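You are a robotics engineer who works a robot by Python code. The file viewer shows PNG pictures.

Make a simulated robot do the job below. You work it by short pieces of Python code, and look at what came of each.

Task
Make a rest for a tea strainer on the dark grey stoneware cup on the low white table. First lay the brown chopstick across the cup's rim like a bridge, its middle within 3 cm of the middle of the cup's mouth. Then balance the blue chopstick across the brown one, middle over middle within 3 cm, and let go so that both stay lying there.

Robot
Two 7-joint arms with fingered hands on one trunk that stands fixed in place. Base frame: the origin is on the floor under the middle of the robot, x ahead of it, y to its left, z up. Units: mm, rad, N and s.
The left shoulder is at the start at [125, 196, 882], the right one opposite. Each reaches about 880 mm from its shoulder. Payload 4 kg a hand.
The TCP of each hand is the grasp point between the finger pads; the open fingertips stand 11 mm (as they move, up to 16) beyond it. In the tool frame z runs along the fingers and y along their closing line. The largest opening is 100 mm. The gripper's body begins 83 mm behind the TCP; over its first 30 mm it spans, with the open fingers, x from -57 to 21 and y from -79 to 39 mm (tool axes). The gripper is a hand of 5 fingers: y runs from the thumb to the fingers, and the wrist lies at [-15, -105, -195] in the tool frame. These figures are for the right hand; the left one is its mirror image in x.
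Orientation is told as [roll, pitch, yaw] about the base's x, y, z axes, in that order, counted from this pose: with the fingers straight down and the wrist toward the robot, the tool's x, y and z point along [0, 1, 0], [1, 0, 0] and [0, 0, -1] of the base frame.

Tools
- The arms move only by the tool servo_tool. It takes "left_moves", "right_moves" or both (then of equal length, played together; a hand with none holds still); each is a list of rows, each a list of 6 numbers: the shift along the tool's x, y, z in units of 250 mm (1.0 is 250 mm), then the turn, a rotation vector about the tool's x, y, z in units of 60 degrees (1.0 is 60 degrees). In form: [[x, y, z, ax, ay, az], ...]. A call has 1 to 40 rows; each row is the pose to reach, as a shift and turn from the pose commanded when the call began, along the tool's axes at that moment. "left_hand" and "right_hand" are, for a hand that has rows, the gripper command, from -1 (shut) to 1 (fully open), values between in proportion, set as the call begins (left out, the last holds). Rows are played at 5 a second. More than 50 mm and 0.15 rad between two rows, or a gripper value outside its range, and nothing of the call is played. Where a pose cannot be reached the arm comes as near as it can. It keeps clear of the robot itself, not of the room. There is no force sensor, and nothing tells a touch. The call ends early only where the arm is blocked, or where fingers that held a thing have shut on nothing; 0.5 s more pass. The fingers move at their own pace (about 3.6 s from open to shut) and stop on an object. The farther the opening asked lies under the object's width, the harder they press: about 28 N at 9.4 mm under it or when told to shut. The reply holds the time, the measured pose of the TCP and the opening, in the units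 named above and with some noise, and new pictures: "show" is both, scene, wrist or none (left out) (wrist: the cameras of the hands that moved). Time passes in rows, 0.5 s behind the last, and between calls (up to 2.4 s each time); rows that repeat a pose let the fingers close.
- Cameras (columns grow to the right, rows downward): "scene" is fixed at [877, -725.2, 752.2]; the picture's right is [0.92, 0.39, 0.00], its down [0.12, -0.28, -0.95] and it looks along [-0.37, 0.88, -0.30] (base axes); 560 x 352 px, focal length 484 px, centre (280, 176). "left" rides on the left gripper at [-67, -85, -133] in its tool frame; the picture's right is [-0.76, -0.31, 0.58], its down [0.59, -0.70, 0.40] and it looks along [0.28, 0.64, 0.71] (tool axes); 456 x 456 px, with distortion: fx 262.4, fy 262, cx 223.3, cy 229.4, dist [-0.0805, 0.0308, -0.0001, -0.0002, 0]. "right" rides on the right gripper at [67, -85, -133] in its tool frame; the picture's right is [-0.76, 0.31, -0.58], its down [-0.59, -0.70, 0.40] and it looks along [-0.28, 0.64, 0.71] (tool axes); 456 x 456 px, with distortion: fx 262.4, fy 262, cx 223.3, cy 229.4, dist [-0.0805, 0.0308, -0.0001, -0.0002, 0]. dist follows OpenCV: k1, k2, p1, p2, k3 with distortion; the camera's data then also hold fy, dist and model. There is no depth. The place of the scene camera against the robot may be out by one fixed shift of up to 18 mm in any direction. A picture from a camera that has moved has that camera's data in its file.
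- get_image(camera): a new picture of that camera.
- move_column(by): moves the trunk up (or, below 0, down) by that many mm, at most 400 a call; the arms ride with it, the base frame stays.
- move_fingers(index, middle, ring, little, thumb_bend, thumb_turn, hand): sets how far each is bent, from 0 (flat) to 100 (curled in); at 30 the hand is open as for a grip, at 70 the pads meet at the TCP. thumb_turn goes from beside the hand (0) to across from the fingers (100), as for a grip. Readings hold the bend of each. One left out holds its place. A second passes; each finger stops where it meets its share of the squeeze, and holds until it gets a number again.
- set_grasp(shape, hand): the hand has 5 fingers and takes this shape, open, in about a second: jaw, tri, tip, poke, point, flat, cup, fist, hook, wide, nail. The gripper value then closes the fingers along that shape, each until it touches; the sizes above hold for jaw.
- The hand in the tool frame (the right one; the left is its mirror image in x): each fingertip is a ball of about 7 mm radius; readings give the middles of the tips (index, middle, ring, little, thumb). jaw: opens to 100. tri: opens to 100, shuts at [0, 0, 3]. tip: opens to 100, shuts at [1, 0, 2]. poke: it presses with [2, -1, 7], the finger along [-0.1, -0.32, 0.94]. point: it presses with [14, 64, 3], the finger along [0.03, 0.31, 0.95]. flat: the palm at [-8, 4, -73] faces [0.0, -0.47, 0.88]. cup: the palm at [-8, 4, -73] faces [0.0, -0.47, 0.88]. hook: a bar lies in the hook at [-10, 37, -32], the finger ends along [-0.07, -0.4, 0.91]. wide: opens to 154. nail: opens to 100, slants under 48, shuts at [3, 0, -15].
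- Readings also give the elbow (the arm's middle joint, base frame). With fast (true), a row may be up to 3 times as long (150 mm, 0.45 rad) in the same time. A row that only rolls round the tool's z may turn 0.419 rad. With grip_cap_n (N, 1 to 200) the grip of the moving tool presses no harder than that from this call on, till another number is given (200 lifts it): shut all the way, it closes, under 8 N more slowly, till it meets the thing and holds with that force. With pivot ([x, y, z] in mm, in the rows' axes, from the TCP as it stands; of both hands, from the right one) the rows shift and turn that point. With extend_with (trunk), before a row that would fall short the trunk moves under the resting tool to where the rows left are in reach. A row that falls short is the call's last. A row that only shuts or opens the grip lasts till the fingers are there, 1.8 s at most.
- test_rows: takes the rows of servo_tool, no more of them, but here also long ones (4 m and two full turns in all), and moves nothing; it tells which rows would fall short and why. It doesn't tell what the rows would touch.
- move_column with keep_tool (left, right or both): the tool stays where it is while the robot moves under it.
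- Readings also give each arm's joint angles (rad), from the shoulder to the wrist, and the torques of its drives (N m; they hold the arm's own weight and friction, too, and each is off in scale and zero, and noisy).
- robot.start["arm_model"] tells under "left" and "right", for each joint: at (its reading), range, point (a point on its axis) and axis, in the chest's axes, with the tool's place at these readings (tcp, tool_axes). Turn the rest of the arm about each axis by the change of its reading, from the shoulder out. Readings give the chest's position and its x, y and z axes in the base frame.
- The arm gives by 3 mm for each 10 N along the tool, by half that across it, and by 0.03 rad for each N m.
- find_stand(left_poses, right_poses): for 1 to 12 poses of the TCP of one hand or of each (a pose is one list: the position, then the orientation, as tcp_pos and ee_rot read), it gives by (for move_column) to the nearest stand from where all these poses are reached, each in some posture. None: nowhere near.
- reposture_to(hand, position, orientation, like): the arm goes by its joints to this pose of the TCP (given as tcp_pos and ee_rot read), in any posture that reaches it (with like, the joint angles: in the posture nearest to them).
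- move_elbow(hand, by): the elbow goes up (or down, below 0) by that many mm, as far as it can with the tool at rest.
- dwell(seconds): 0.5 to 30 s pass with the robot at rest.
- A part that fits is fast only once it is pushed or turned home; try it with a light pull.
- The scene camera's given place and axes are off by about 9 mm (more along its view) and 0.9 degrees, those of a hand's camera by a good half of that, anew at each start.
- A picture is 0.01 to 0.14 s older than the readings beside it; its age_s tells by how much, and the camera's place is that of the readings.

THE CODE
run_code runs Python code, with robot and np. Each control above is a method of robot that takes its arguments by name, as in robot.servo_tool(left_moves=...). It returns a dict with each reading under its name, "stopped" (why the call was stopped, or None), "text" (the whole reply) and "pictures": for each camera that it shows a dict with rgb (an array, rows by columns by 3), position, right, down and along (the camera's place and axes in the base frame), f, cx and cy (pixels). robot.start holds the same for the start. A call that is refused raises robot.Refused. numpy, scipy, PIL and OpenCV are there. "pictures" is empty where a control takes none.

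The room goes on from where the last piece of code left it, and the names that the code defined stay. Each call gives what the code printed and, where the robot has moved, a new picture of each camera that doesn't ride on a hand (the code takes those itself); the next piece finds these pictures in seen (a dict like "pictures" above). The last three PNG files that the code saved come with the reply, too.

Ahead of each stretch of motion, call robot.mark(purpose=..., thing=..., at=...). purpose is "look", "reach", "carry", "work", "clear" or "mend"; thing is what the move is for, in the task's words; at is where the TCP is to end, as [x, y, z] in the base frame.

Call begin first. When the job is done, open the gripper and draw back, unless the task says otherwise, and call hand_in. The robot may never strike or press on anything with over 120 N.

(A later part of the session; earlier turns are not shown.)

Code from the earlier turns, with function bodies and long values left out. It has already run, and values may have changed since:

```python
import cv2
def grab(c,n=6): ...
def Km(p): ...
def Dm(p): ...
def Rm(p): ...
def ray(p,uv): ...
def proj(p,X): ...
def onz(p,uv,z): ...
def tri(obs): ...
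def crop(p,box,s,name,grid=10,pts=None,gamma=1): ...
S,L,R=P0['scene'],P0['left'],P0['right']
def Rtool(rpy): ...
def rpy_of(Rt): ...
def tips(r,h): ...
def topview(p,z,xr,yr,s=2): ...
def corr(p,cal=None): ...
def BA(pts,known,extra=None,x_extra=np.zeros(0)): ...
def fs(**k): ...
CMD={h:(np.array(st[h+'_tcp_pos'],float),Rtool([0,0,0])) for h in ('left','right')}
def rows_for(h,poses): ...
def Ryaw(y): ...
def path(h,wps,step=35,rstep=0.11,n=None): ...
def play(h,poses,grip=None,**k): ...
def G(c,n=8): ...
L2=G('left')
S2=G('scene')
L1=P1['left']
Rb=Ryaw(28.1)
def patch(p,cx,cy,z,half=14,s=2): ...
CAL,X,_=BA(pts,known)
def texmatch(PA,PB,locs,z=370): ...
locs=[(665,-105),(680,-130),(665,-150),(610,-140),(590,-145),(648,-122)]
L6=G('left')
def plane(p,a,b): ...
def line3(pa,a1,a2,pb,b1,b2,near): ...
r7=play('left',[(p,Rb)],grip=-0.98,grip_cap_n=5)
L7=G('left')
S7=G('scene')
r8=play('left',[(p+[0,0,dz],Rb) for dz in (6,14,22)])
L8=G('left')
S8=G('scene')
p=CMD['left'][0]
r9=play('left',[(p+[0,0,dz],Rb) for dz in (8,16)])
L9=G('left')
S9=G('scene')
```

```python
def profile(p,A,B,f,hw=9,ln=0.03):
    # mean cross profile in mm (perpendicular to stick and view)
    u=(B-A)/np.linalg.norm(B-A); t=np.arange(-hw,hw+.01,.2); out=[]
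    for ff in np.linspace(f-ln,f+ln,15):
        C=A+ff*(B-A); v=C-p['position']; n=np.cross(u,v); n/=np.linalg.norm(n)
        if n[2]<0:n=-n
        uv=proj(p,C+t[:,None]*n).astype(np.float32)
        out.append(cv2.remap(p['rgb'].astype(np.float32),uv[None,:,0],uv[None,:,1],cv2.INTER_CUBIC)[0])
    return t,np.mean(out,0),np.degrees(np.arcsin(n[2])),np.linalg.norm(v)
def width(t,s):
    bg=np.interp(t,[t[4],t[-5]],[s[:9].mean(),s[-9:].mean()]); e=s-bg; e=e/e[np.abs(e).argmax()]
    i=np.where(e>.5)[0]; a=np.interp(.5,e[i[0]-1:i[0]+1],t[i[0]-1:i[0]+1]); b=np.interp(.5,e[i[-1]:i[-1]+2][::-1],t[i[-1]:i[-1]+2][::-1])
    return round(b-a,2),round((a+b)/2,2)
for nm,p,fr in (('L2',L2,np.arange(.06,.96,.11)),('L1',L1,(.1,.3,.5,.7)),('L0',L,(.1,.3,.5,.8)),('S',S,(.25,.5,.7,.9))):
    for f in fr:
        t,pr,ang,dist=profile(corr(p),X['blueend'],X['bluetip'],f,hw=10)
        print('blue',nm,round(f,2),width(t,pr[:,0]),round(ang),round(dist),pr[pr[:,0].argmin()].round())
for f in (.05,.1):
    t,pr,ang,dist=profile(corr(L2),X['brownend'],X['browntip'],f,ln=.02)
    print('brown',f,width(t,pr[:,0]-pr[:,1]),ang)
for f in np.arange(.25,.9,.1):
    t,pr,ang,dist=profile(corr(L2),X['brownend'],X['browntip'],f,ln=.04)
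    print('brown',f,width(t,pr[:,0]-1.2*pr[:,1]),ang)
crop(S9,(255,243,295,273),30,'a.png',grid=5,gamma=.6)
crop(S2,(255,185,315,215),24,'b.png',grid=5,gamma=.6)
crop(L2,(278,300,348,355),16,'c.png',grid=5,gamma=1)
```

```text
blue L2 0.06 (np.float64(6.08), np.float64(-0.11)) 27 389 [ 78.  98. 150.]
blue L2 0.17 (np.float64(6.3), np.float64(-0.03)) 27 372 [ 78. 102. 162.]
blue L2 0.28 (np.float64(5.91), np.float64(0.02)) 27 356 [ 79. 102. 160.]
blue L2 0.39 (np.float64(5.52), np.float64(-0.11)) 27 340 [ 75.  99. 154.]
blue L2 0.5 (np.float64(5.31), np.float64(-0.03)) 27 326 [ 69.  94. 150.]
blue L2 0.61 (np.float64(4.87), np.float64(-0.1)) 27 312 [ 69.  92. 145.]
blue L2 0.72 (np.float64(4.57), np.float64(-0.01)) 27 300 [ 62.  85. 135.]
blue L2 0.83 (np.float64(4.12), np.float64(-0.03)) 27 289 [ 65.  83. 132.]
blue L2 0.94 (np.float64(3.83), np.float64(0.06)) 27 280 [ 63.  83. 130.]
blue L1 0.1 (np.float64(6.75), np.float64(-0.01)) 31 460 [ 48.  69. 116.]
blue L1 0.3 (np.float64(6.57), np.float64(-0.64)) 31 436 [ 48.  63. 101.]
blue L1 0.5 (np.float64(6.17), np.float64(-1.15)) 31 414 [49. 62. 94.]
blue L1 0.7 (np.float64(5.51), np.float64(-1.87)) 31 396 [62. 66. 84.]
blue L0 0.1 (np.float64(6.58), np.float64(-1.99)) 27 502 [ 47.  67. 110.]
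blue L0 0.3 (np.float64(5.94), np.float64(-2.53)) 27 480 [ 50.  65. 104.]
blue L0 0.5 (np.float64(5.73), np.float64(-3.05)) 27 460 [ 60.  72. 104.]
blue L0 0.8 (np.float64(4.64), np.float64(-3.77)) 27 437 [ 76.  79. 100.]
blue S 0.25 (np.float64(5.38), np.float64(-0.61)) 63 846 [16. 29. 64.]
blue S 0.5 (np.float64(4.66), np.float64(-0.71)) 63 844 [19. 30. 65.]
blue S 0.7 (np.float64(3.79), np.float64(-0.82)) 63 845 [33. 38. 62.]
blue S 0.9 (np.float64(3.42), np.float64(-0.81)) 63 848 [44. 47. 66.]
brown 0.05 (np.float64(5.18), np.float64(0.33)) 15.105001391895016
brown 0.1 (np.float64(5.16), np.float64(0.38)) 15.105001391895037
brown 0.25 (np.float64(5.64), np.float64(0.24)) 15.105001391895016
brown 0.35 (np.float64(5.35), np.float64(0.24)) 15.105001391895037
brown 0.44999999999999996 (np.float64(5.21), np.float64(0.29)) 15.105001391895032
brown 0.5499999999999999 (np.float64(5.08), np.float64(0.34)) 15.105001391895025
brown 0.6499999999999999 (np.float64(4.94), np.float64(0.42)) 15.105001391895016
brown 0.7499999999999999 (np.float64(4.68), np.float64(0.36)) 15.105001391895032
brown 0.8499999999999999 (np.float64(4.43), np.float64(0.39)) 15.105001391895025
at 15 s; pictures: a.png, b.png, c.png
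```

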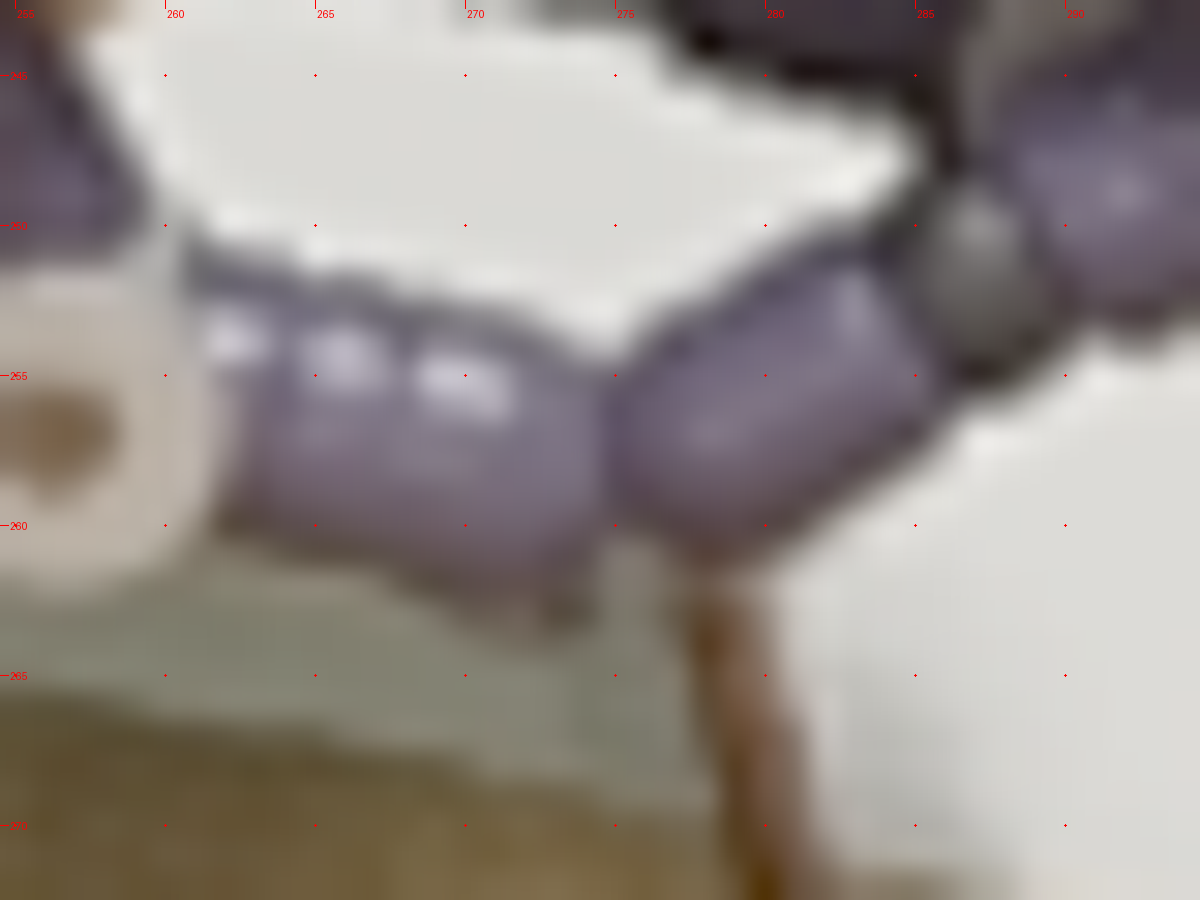

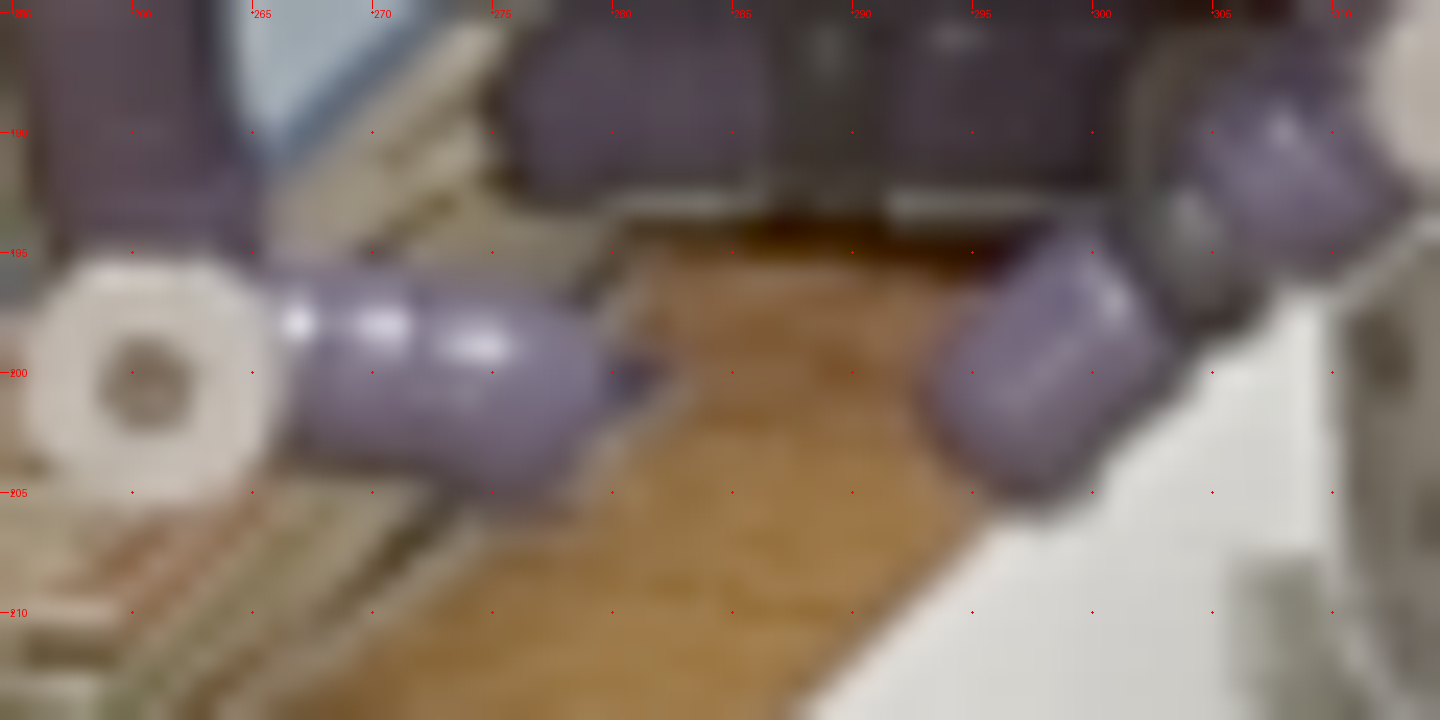

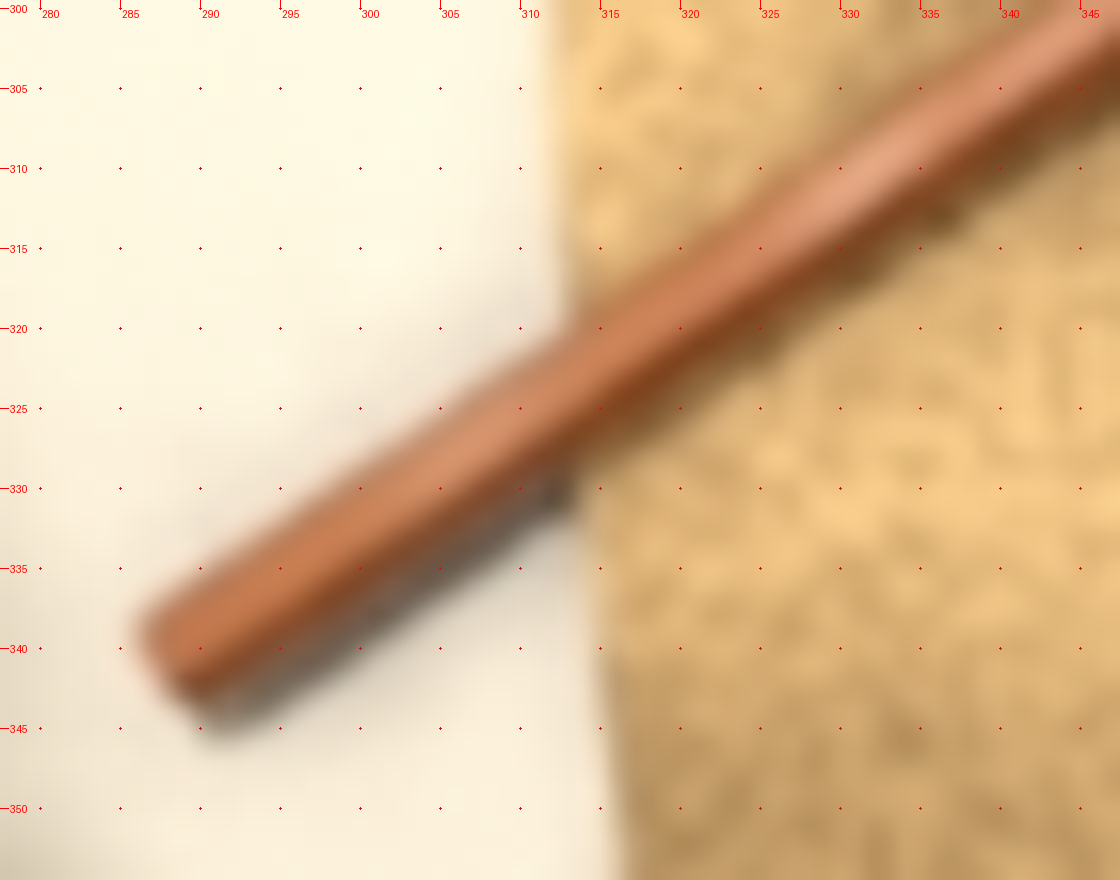

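```python
a,b=corr(S9),corr(L9)
tipB,e=tri([(a,(291.4,318)),(b,(365.2,195.5))]); print(tipB,e)
q,u_=line3(a,(278.6,263),(291.4,318),b,(240,282),(365.2,195.5),tipB); u_*=np.sign(u_[1]); print(q,u_,np.degrees(np.arctan2(u_[1],u_[0])))
gb=q+u_*100; print(gb)
yawb=np.degrees(np.arctan2(u_[1],u_[0]))-90; Rb=Ryaw(yawb)
robot.mark(purpose="mend",thing="brown chopstick",at=[float(gb[0]),float(gb[1]),383.0])
r=robot.set_grasp(shape="tri",hand="left"); print(r['left_fingertips'],r['left_tcp_pos'])
r10=play('left',[(np.array([gb[0],gb[1],393.]),Rb)]*2,grip=-0.72,grip_cap_n=200)
L10=G('left');S10=G('scene')
crop(L10,(160,140,420,390),5,'a.png',grid=10,pts=proj(corr(L10),np.vstack([tips(r10,'left')[[0,1,4]]])),gamma=.7)
crop(S10,(230,230,330,330),12,'b.png',grid=10,pts=proj(corr(S10),tips(r10,'left')),gamma=.6)
```

```text
[ 670.27634581 -185.89816293  373.44116392] [array([-0.,  0.]), array([-0.1, -0.1])]
[ 670.39849821 -185.82541111  373.05066296] [-0.47956089  0.87740548  0.01345281] 118.65956104035624
[622.44240888 -98.08486339 374.39594383]
[[-8.0, 54.4, 0.3], [9.0, 54.3, 4.5], [23.4, -16.5, -44.2], [33.8, -17.3, -53.8], [-0.6, -55.0, 4.0]] [614.6, -104.5, 401.6]
t 16.7 stopped None pos [622.0, -97.4, 395.1] rot [-0.003, -0.001, 0.502] gap 65.7 
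 tips [[-9.0, 35.6, 4.0], [8.8, 36.7, 3.6], [23.9, -15.2, -40.4], [33.1, -15.9, -48.4], [-0.1, -38.5, 2.6]] bend [47.0, 46.0, 93.0, 96.0, 41.0, 99.0] 
 q [1.295, -0.012, -1.34, 1.374, 0.173, -1.73, 1.714] tau [11.64, -5.29, 2.86, 4.33, -1.02, -0.05, -0.01] elbow [408.2, 162.1, 593.5] chest [131.6, -0.8, 828.2]
at 17 s; pictures: scene, a.png, b.png
```

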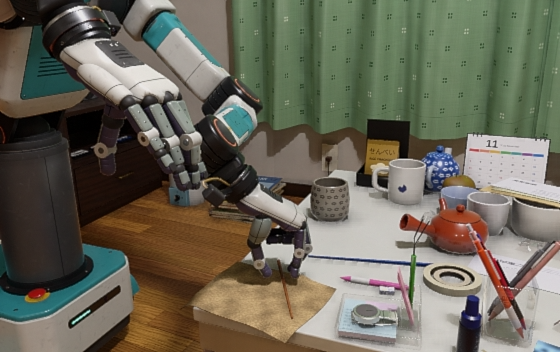

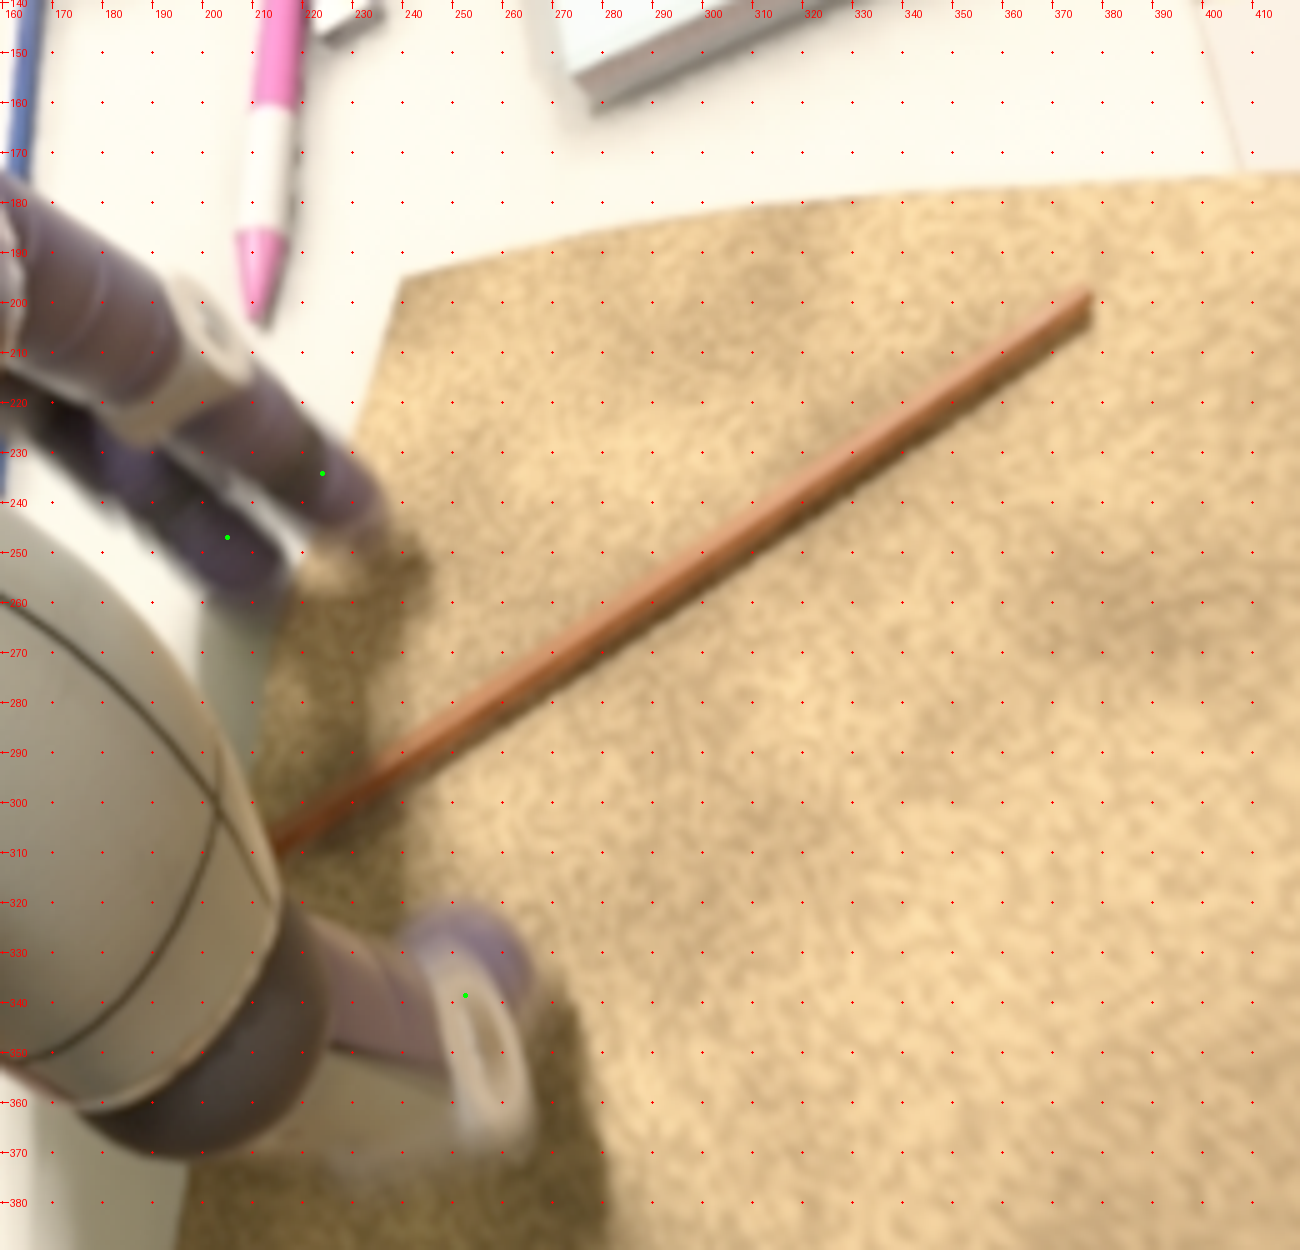

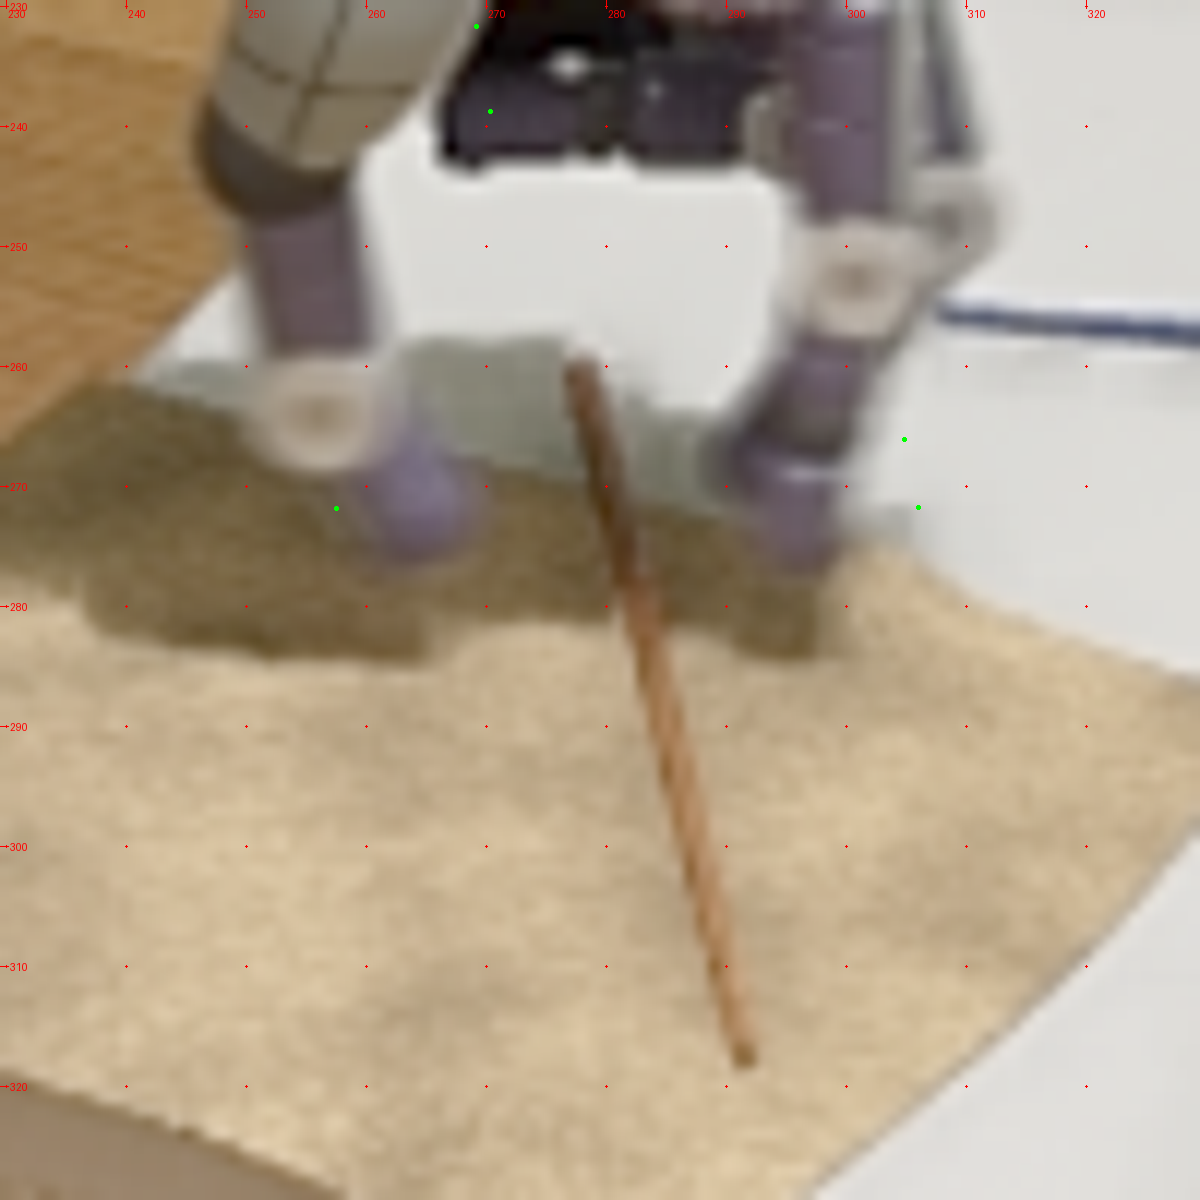

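```python
L10=G('left');S10=G('scene')
g=robot.get_image(camera='left'); print(g['text'])
crop(L10,(160,160,400,370),5,'a.png',grid=10,gamma=.7)
crop(S10,(240,240,320,325),14,'b.png',grid=5,gamma=.6)
```

```text
taken
at 18 s; pictures: a.png, b.png
```

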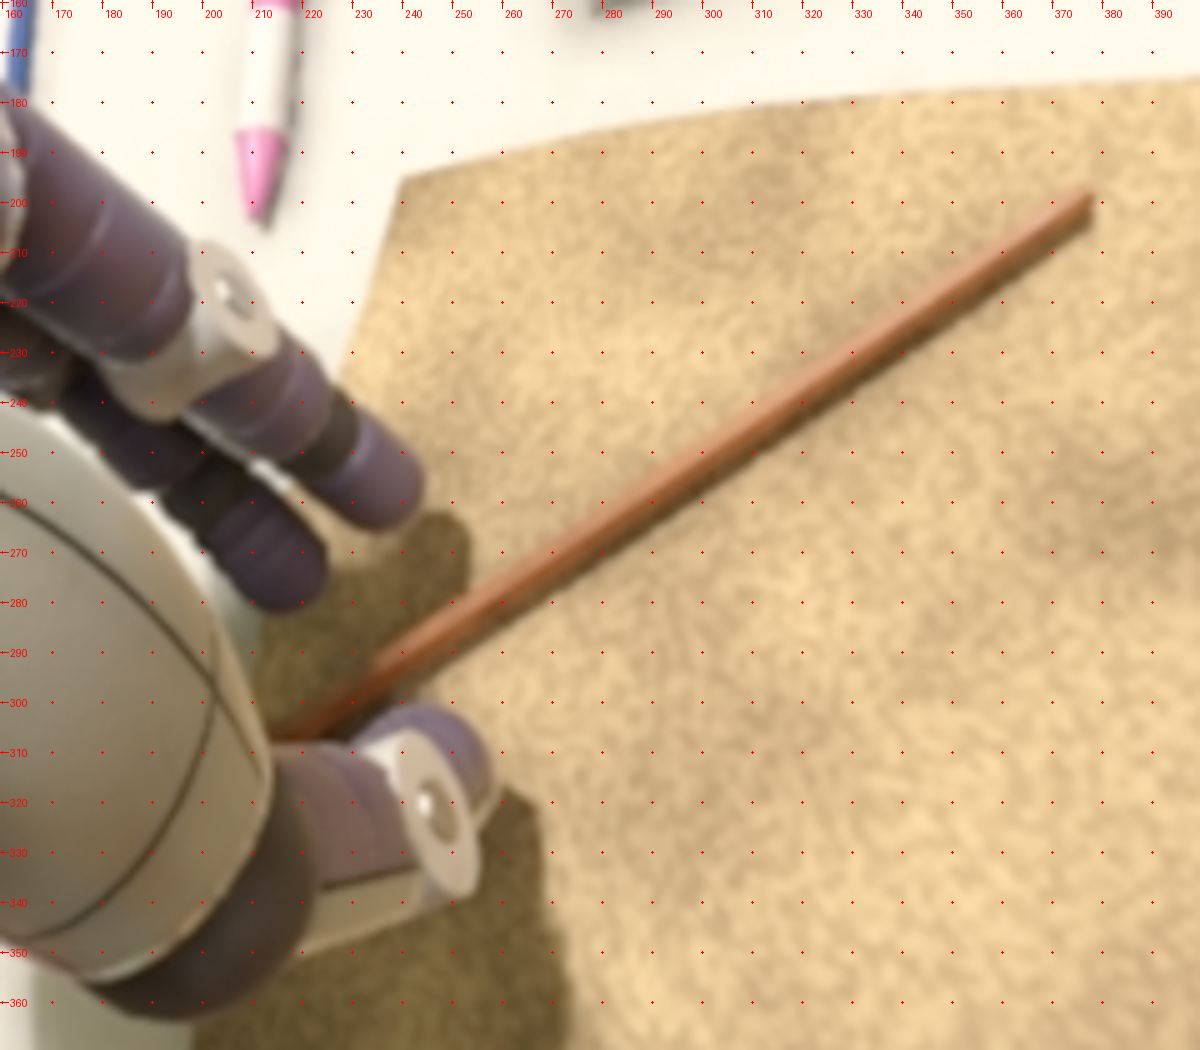

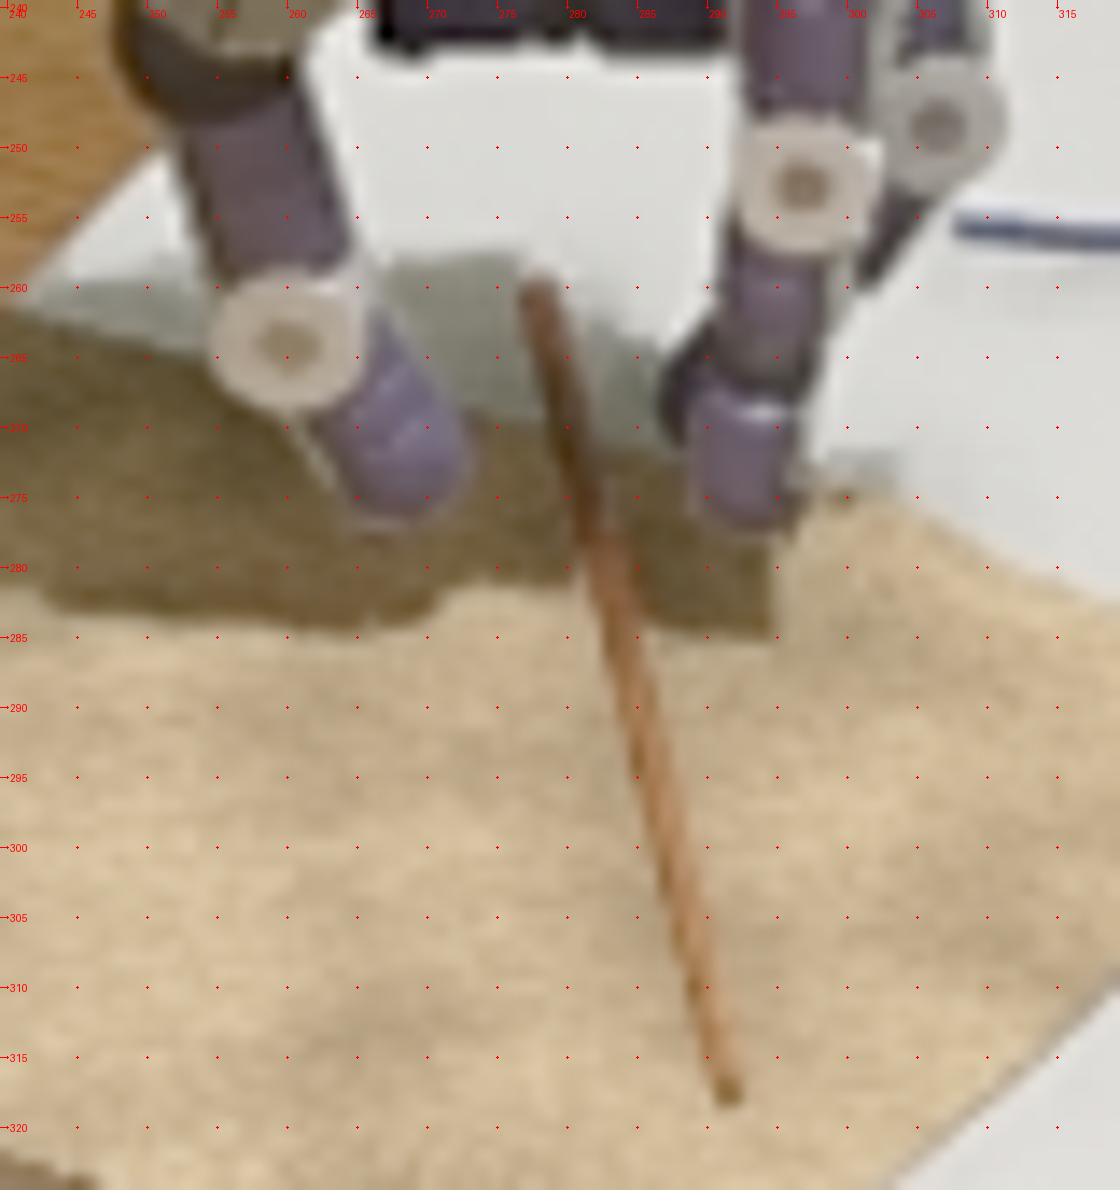

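```python
def rel(Sx,Lx,pos,Rt,tipobs,ss,sl):
    a,b=corr(Sx),corr(Lx); W=[]
    for nm,(s_,l_) in tipobs.items():
        w,e=tri([(a,s_),(b,l_)]); W.append(w); print(nm,(Rt.T@(w-pos)).round(1),w.round(1),e)
    q,u_=line3(a,*ss,b,*sl,np.mean(W,0)); print('stick',(Rt.T@(q-pos)).round(1),q.round(1),(Rt.T@u_).round(3))
    return W,q,u_
W,q,u_=rel(S10,L10,np.array(r10['left_tcp_pos']),Rb,{'thumb':((268.3,272.3),(245,313.5)),'index':((292.7,273.2),(235.2,256.3)),'middle':((290.8,267.5),(215.2,272.5))},[(278,260.5),(291.3,317.5)],[(240,291),(377.3,198.7)])
dy=(Rb.T@(q-(W[0]/2+W[1]/4+W[2]/4)))[1]; dz=np.mean(W,0)[2]-q[2]; print(dy,dz)
if abs(dy)<3 and 13<dz<19:
    p=CMD['left'][0]+Rb@np.array([0,dy,0]); dd=dz-4.5-1.5
    r11=play('left',[(p-[0,0,k*dd],Rb) for k in (.45,.8,1)],grip=-0.72)
    L11=G('left');S11=G('scene')
    crop(L11,(160,160,400,370),5,'a.png',grid=10,gamma=.7,pts=proj(corr(L11),np.vstack([tips(r11,'left')[[0,1,4]]])))
    crop(S11,(240,240,320,325),14,'b.png',grid=5,gamma=.6,pts=proj(corr(S11),tips(r11,'left')))
```

```text
thumb [ -0.4 -22.3   4.9] [ 602.6 -108.4  390.2] [array([-0.2,  0.2]), array([-0.5, -0.5])]
index [-9.7 14.7  4.3] [639.5 -98.8 390.8] [array([-0.1,  0.1]), array([-0.2, -0.1])]
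middle [ 8.9 14.   4.6] [630.  -82.8 390.5] [array([-0.2,  0.2]), array([-0.5, -0.4])]
stick [-0.1  0.2 21.2] [622.2 -97.4 373.9] [-1.     0.001  0.015]
4.143571837877944 16.64519994341356
at 18 s; pictures: none, as the robot has not moved
```

```python
p=CMD['left'][0]; dd=10.5
r11=play('left',[(p-[0,0,k*dd],Rb) for k in (.45,.8,1)],grip=-0.76)
L11=G('left',4);S11=G('scene',4)
crop(L11,(160,160,400,370),5,'a.png',grid=10,gamma=.7,pts=proj(corr(L11),np.vstack([tips(r11,'left')[[0,1,4]]])))
crop(S11,(240,240,320,325),14,'b.png',grid=5,gamma=.6,pts=proj(corr(S11),tips(r11,'left')))
```

```text
t 18.6 stopped None pos [622.7, -98.5, 384.8] rot [-0.003, -0.003, 0.502] gap 9.7 
 tips [[-9.1, 12.9, 3.9], [8.9, 12.5, 4.4], [24.1, -16.7, -42.1], [32.8, -16.1, -50.4], [-0.1, -12.8, 3.7]] bend [65.0, 66.0, 94.0, 96.0, 66.0, 100.0] 
 q [1.281, -0.016, -1.347, 1.347, 0.161, -1.705, 1.717] tau [11.48, -6.37, 2.5, 3.97, -0.95, 0.02, -0.04] elbow [405.1, 160.9, 592.3] chest [131.6, -0.9, 828.2]
at 19 s; pictures: scene, a.png, b.png
```

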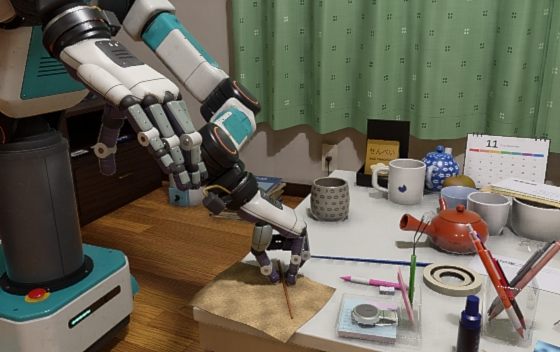

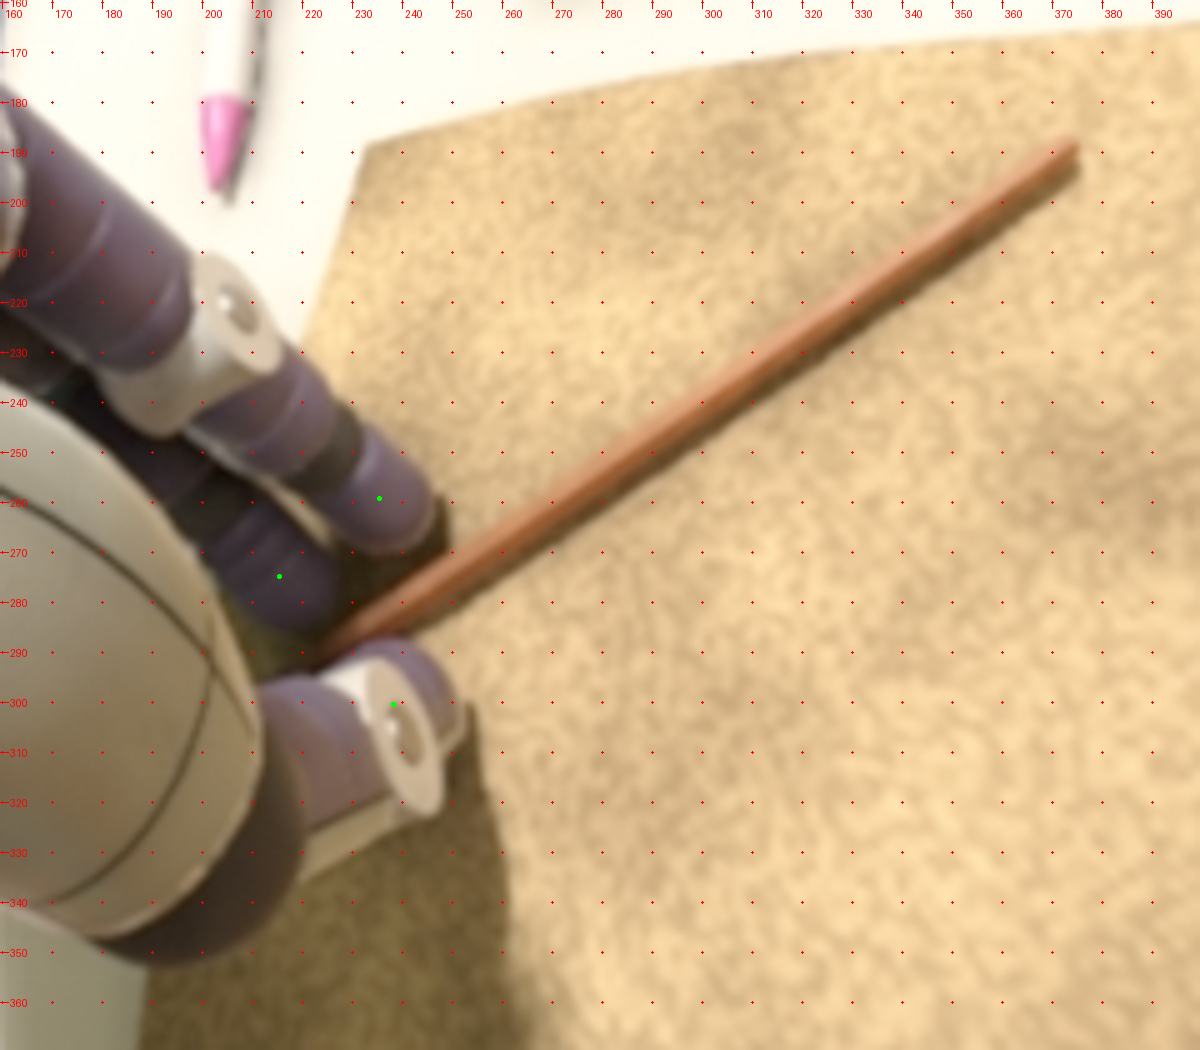

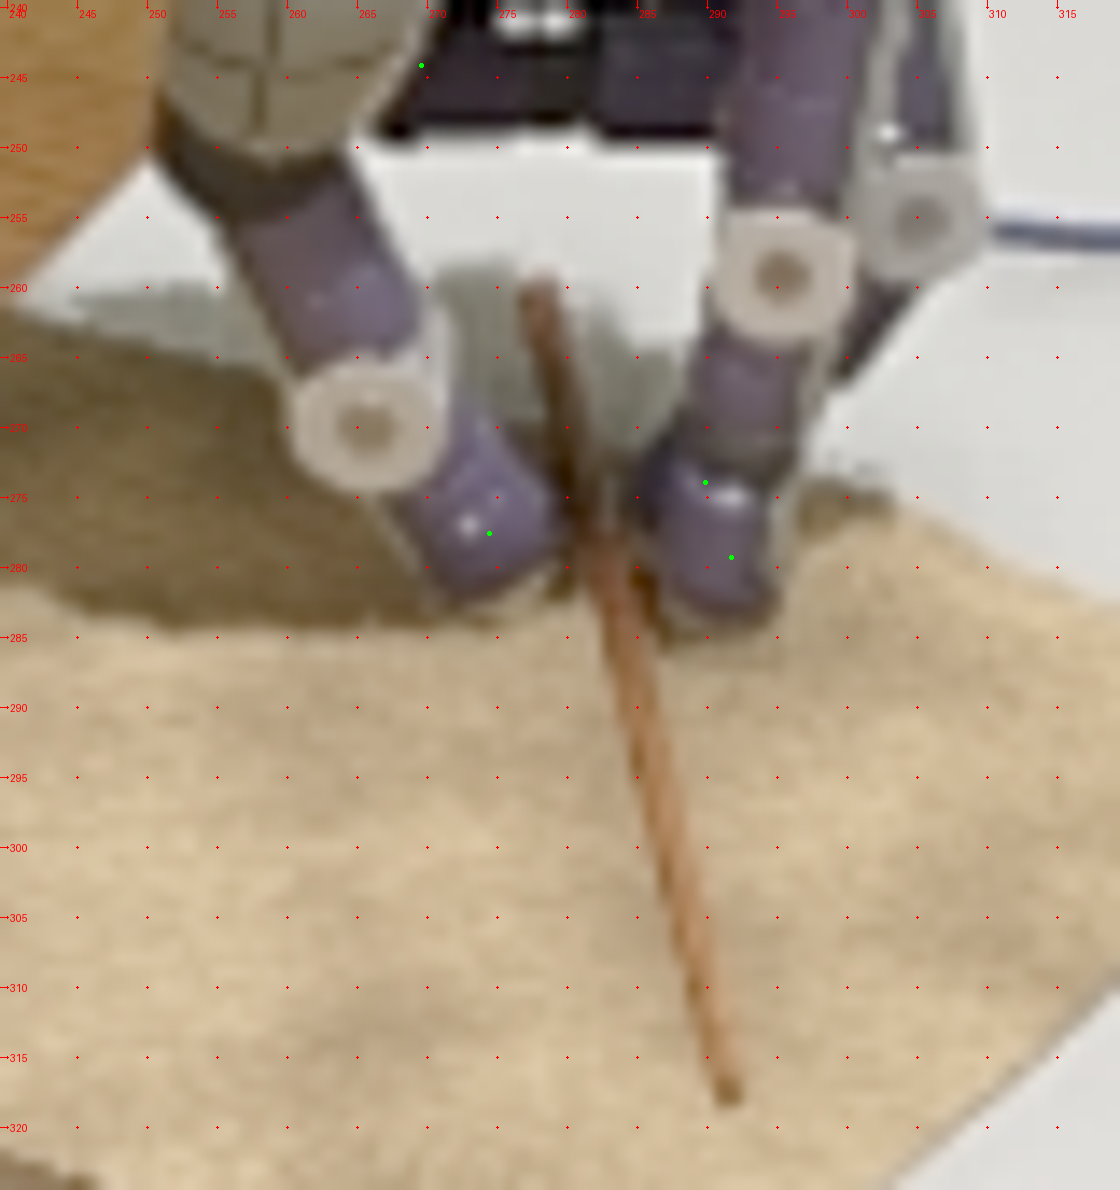

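```python
def look(r,n=2,lb=(160,160,400,370),sb=(240,240,320,325),ls=5,ss=14):
    Lx=G('left',n);Sx=G('scene',n)
    crop(Lx,lb,ls,'a.png',grid=10,gamma=.7,pts=proj(corr(Lx),tips(r,'left')[[0,1,4]]))
    crop(Sx,sb,ss,'b.png',grid=5 if ss>10 else 10,gamma=.6,pts=proj(corr(Sx),tips(r,'left')[[0,1,4]]))
    return Lx,Sx
p=CMD['left'][0]-[0,0,2.5]
robot.mark(purpose="mend",thing="brown chopstick",at=[float(v) for v in p])
r12a=play('left',[(p,Rb)])
r12=play('left',[(p,Rb)],grip=-0.97,grip_cap_n=3)
L12,S12=look(r12)
```

```text
t 19.7 stopped None pos [620.6, -98.4, 382.6] rot [-0.005, -0.003, 0.502] gap 12.7 
 tips [[-8.9, 13.0, 2.5], [9.1, 12.6, 3.9], [24.1, -16.7, -42.1], [34.1, -15.8, -48.6], [0.8, -14.2, 3.3]] bend [66.0, 65.0, 93.0, 96.0, 66.0, 100.0] 
 q [1.279, -0.016, -1.347, 1.347, 0.157, -1.702, 1.719] tau [9.91, -4.96, 1.84, 3.75, -0.33, -0.07, 0.02] elbow [407.5, 159.3, 590.7] chest [129.8, -0.3, 828.7]
t 21.4 stopped None pos [621.0, -98.6, 382.2] rot [-0.003, -0.003, 0.502] gap 6.3 
 tips [[-8.9, 13.0, 2.5], [9.3, 5.7, 2.6], [22.9, -18.0, -45.7], [32.2, -17.5, -53.6], [-1.1, -6.6, 1.7]] bend [66.0, 70.0, 96.0, 99.0, 71.0, 100.0] 
 q [1.279, -0.017, -1.347, 1.344, 0.157, -1.7, 1.719] tau [10.08, -5.47, 2.34, 3.59, -0.28, -0.05, -0.03] elbow [407.5, 159.3, 590.7] chest [129.8, -0.3, 828.6]
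at 21 s; pictures: scene, a.png, b.png
```

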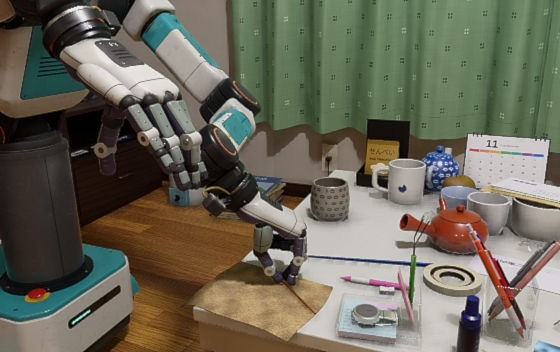

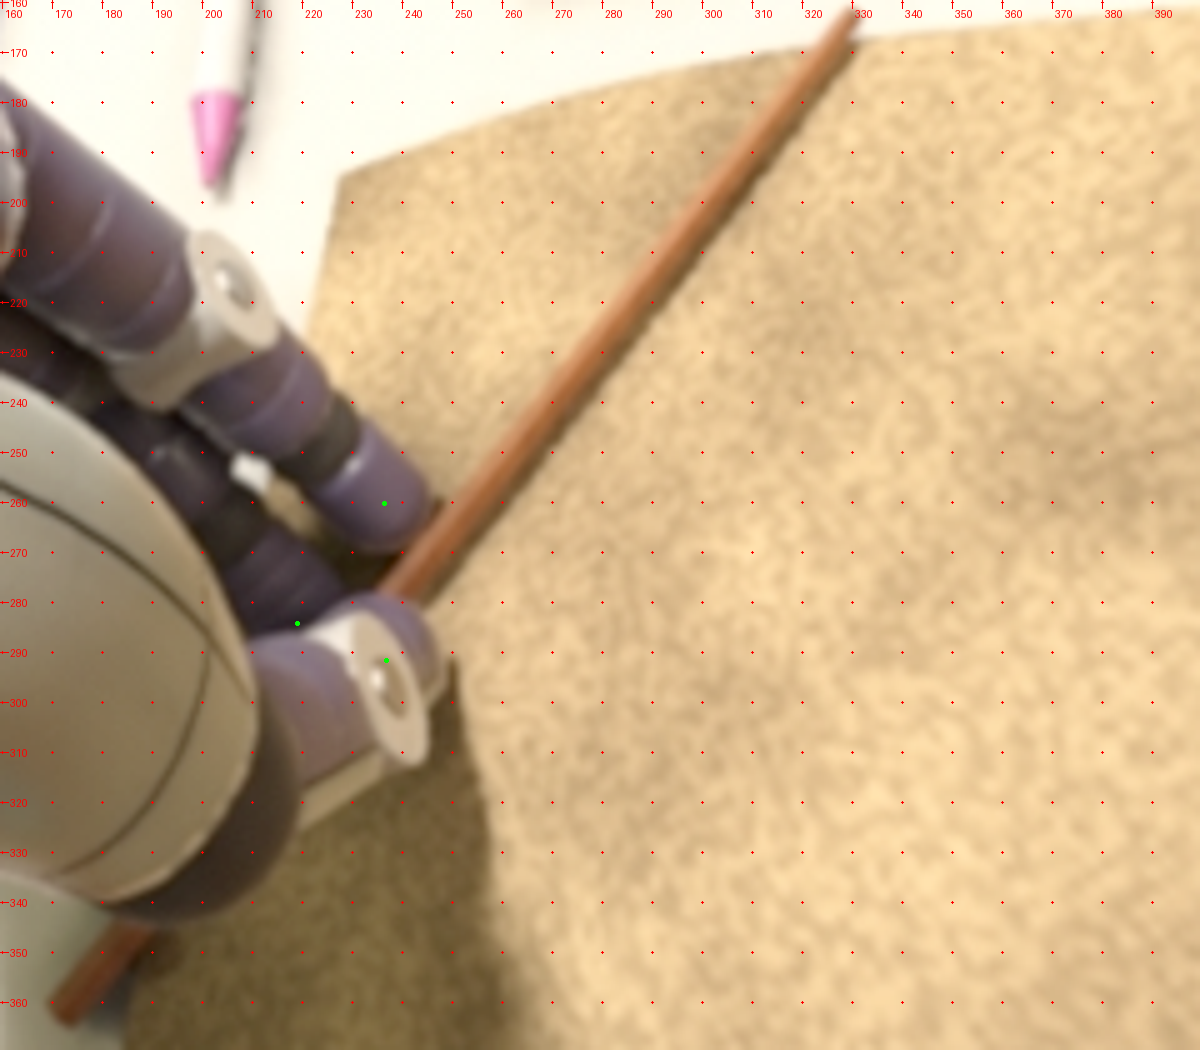

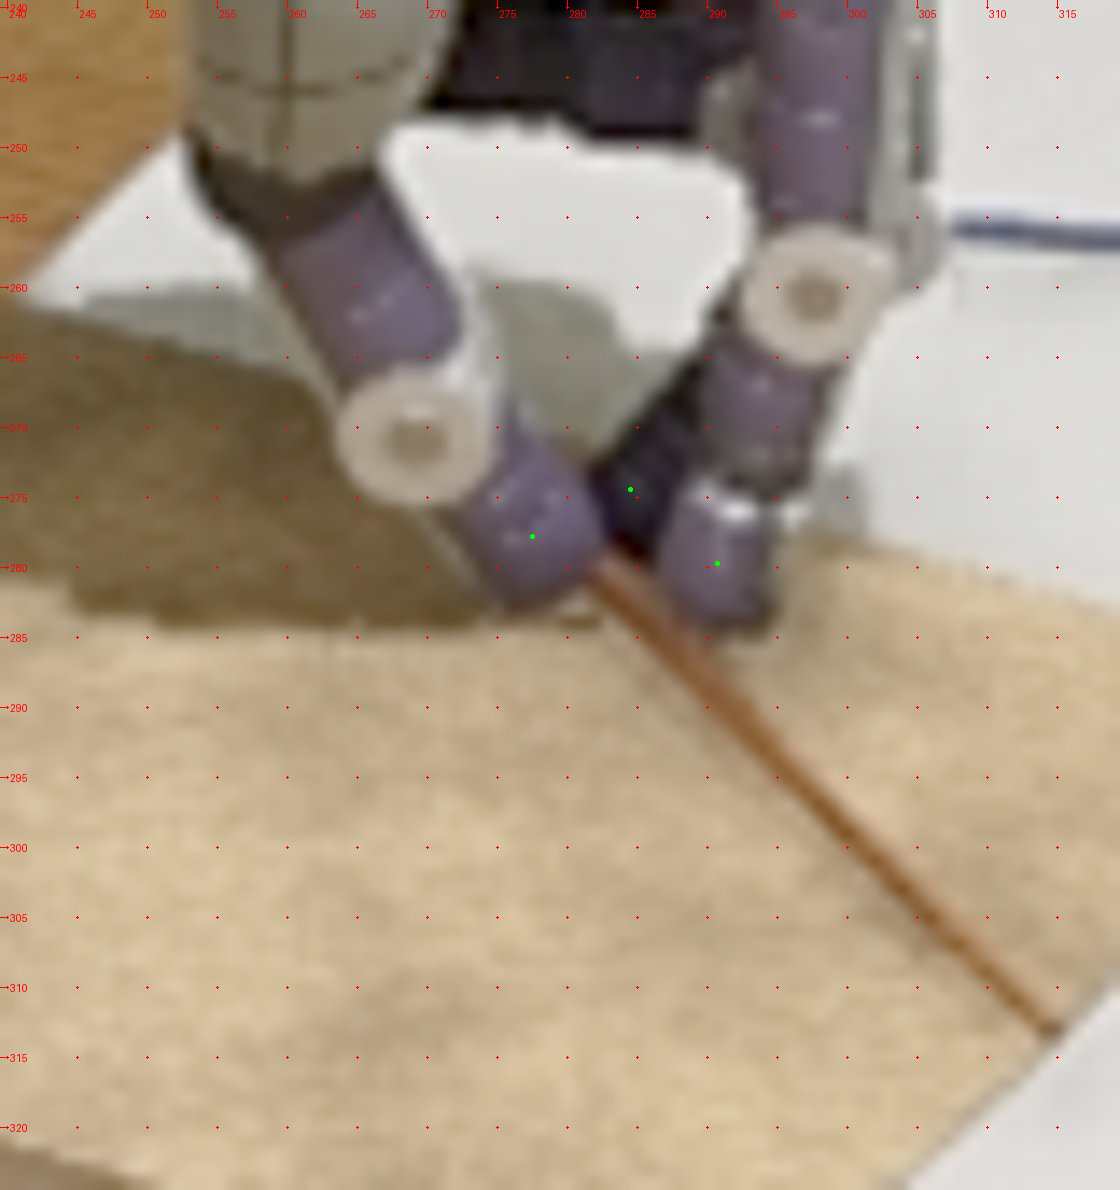

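```python
p=CMD['left'][0]
robot.mark(purpose="carry",thing="brown chopstick",at=[610,196,456])
r13=play('left',[(p+[0,0,dz],Rb) for dz in (3,9,17)])
L13,S13=look(r13,lb=(150,130,400,380),sb=(235,230,335,325),ss=12)
```

```text
t: 22.8
left_tcp_pos: [623.0, -98.0, 399.0]
left_ee_rot: [-0.003, -0.003, 0.502]
left_finger_gap: 0.6
left_shape: tri
left_bend: [68.0, 71.0, 93.0, 96.0, 70.0, 100.0]
left_fingertips: [[-9.0, 11.6, 3.4], [8.3, 5.1, 4.3], [25.1, -16.0, -40.8], [33.5, -14.7, -48.7], [-1.0, -5.2, 2.9]]
left_joint angles: [1.293, -0.012, -1.33, 1.382, 0.166, -1.74, 1.705]
left_joint torques: [11.56, -6.25, 3.06, 3.91, -0.97, -0.05, 0.0]
left_elbow: [409.5, 167.0, 598.9]
right_tcp_pos: [563.2, -314.9, 609.8]
right_ee_rot: [0.001, 0.002, 0.001]
right_finger_gap: 99.9
right_shape: jaw
right_bend: [30.0, 30.0, 30.0, 30.0, 30.0, 98.0]
right_fingertips: [[6.4, 54.9, 0.6], [-10.8, 57.0, 4.4], [-28.1, 57.2, -0.6], [-43.4, 52.5, -20.6], [0.9, -57.0, 3.4]]
right_joint angles: [0.944, 1.354, -0.445, 2.262, -2.14, 1.278, -2.33]
right_joint torques: [9.31, 10.14, 8.42, 1.37, -0.6, -0.48, -0.03]
right_elbow: [215.8, -527.6, 755.4]
left joints allow a turn about the tool's z of: [2.967, -1.047]
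trunk travel left (down, up): [-26.0, 721.0]
chest position: [130.0, -0.3, 828.6]
chest axes: [[0.8995, 0.0001, -0.4369], [0.0, 1.0, 0.0002], [0.4369, -0.0001, 0.8995]]
stopped in row 3 (left hand): the held thing left the tool; the commanded pose is now the measured one
t 22.8 stopped stopped in row 3 (left hand): the held thing left the tool; the commanded pose is now the measured one pos [623.0, -98.0, 399.0] rot [-0.003, -0.003, 0.502] gap 0.6 
 tips [[-9.0, 11.6, 3.4], [8.3, 5.1, 4.3], [25.1, -16.0, -40.8], [33.5, -14.7, -48.7], [-1.0, -5.2, 2.9]] bend [68.0, 71.0, 93.0, 96.0, 70.0, 100.0] 
 q [1.293, -0.012, -1.33, 1.382, 0.166, -1.74, 1.705] tau [11.56, -6.25, 3.06, 3.91, -0.97, -0.05, 0.0] elbow [409.5, 167.0, 598.9] chest [130.0, -0.3, 828.6]
at 23 s; pictures: scene, a.png, b.png
```

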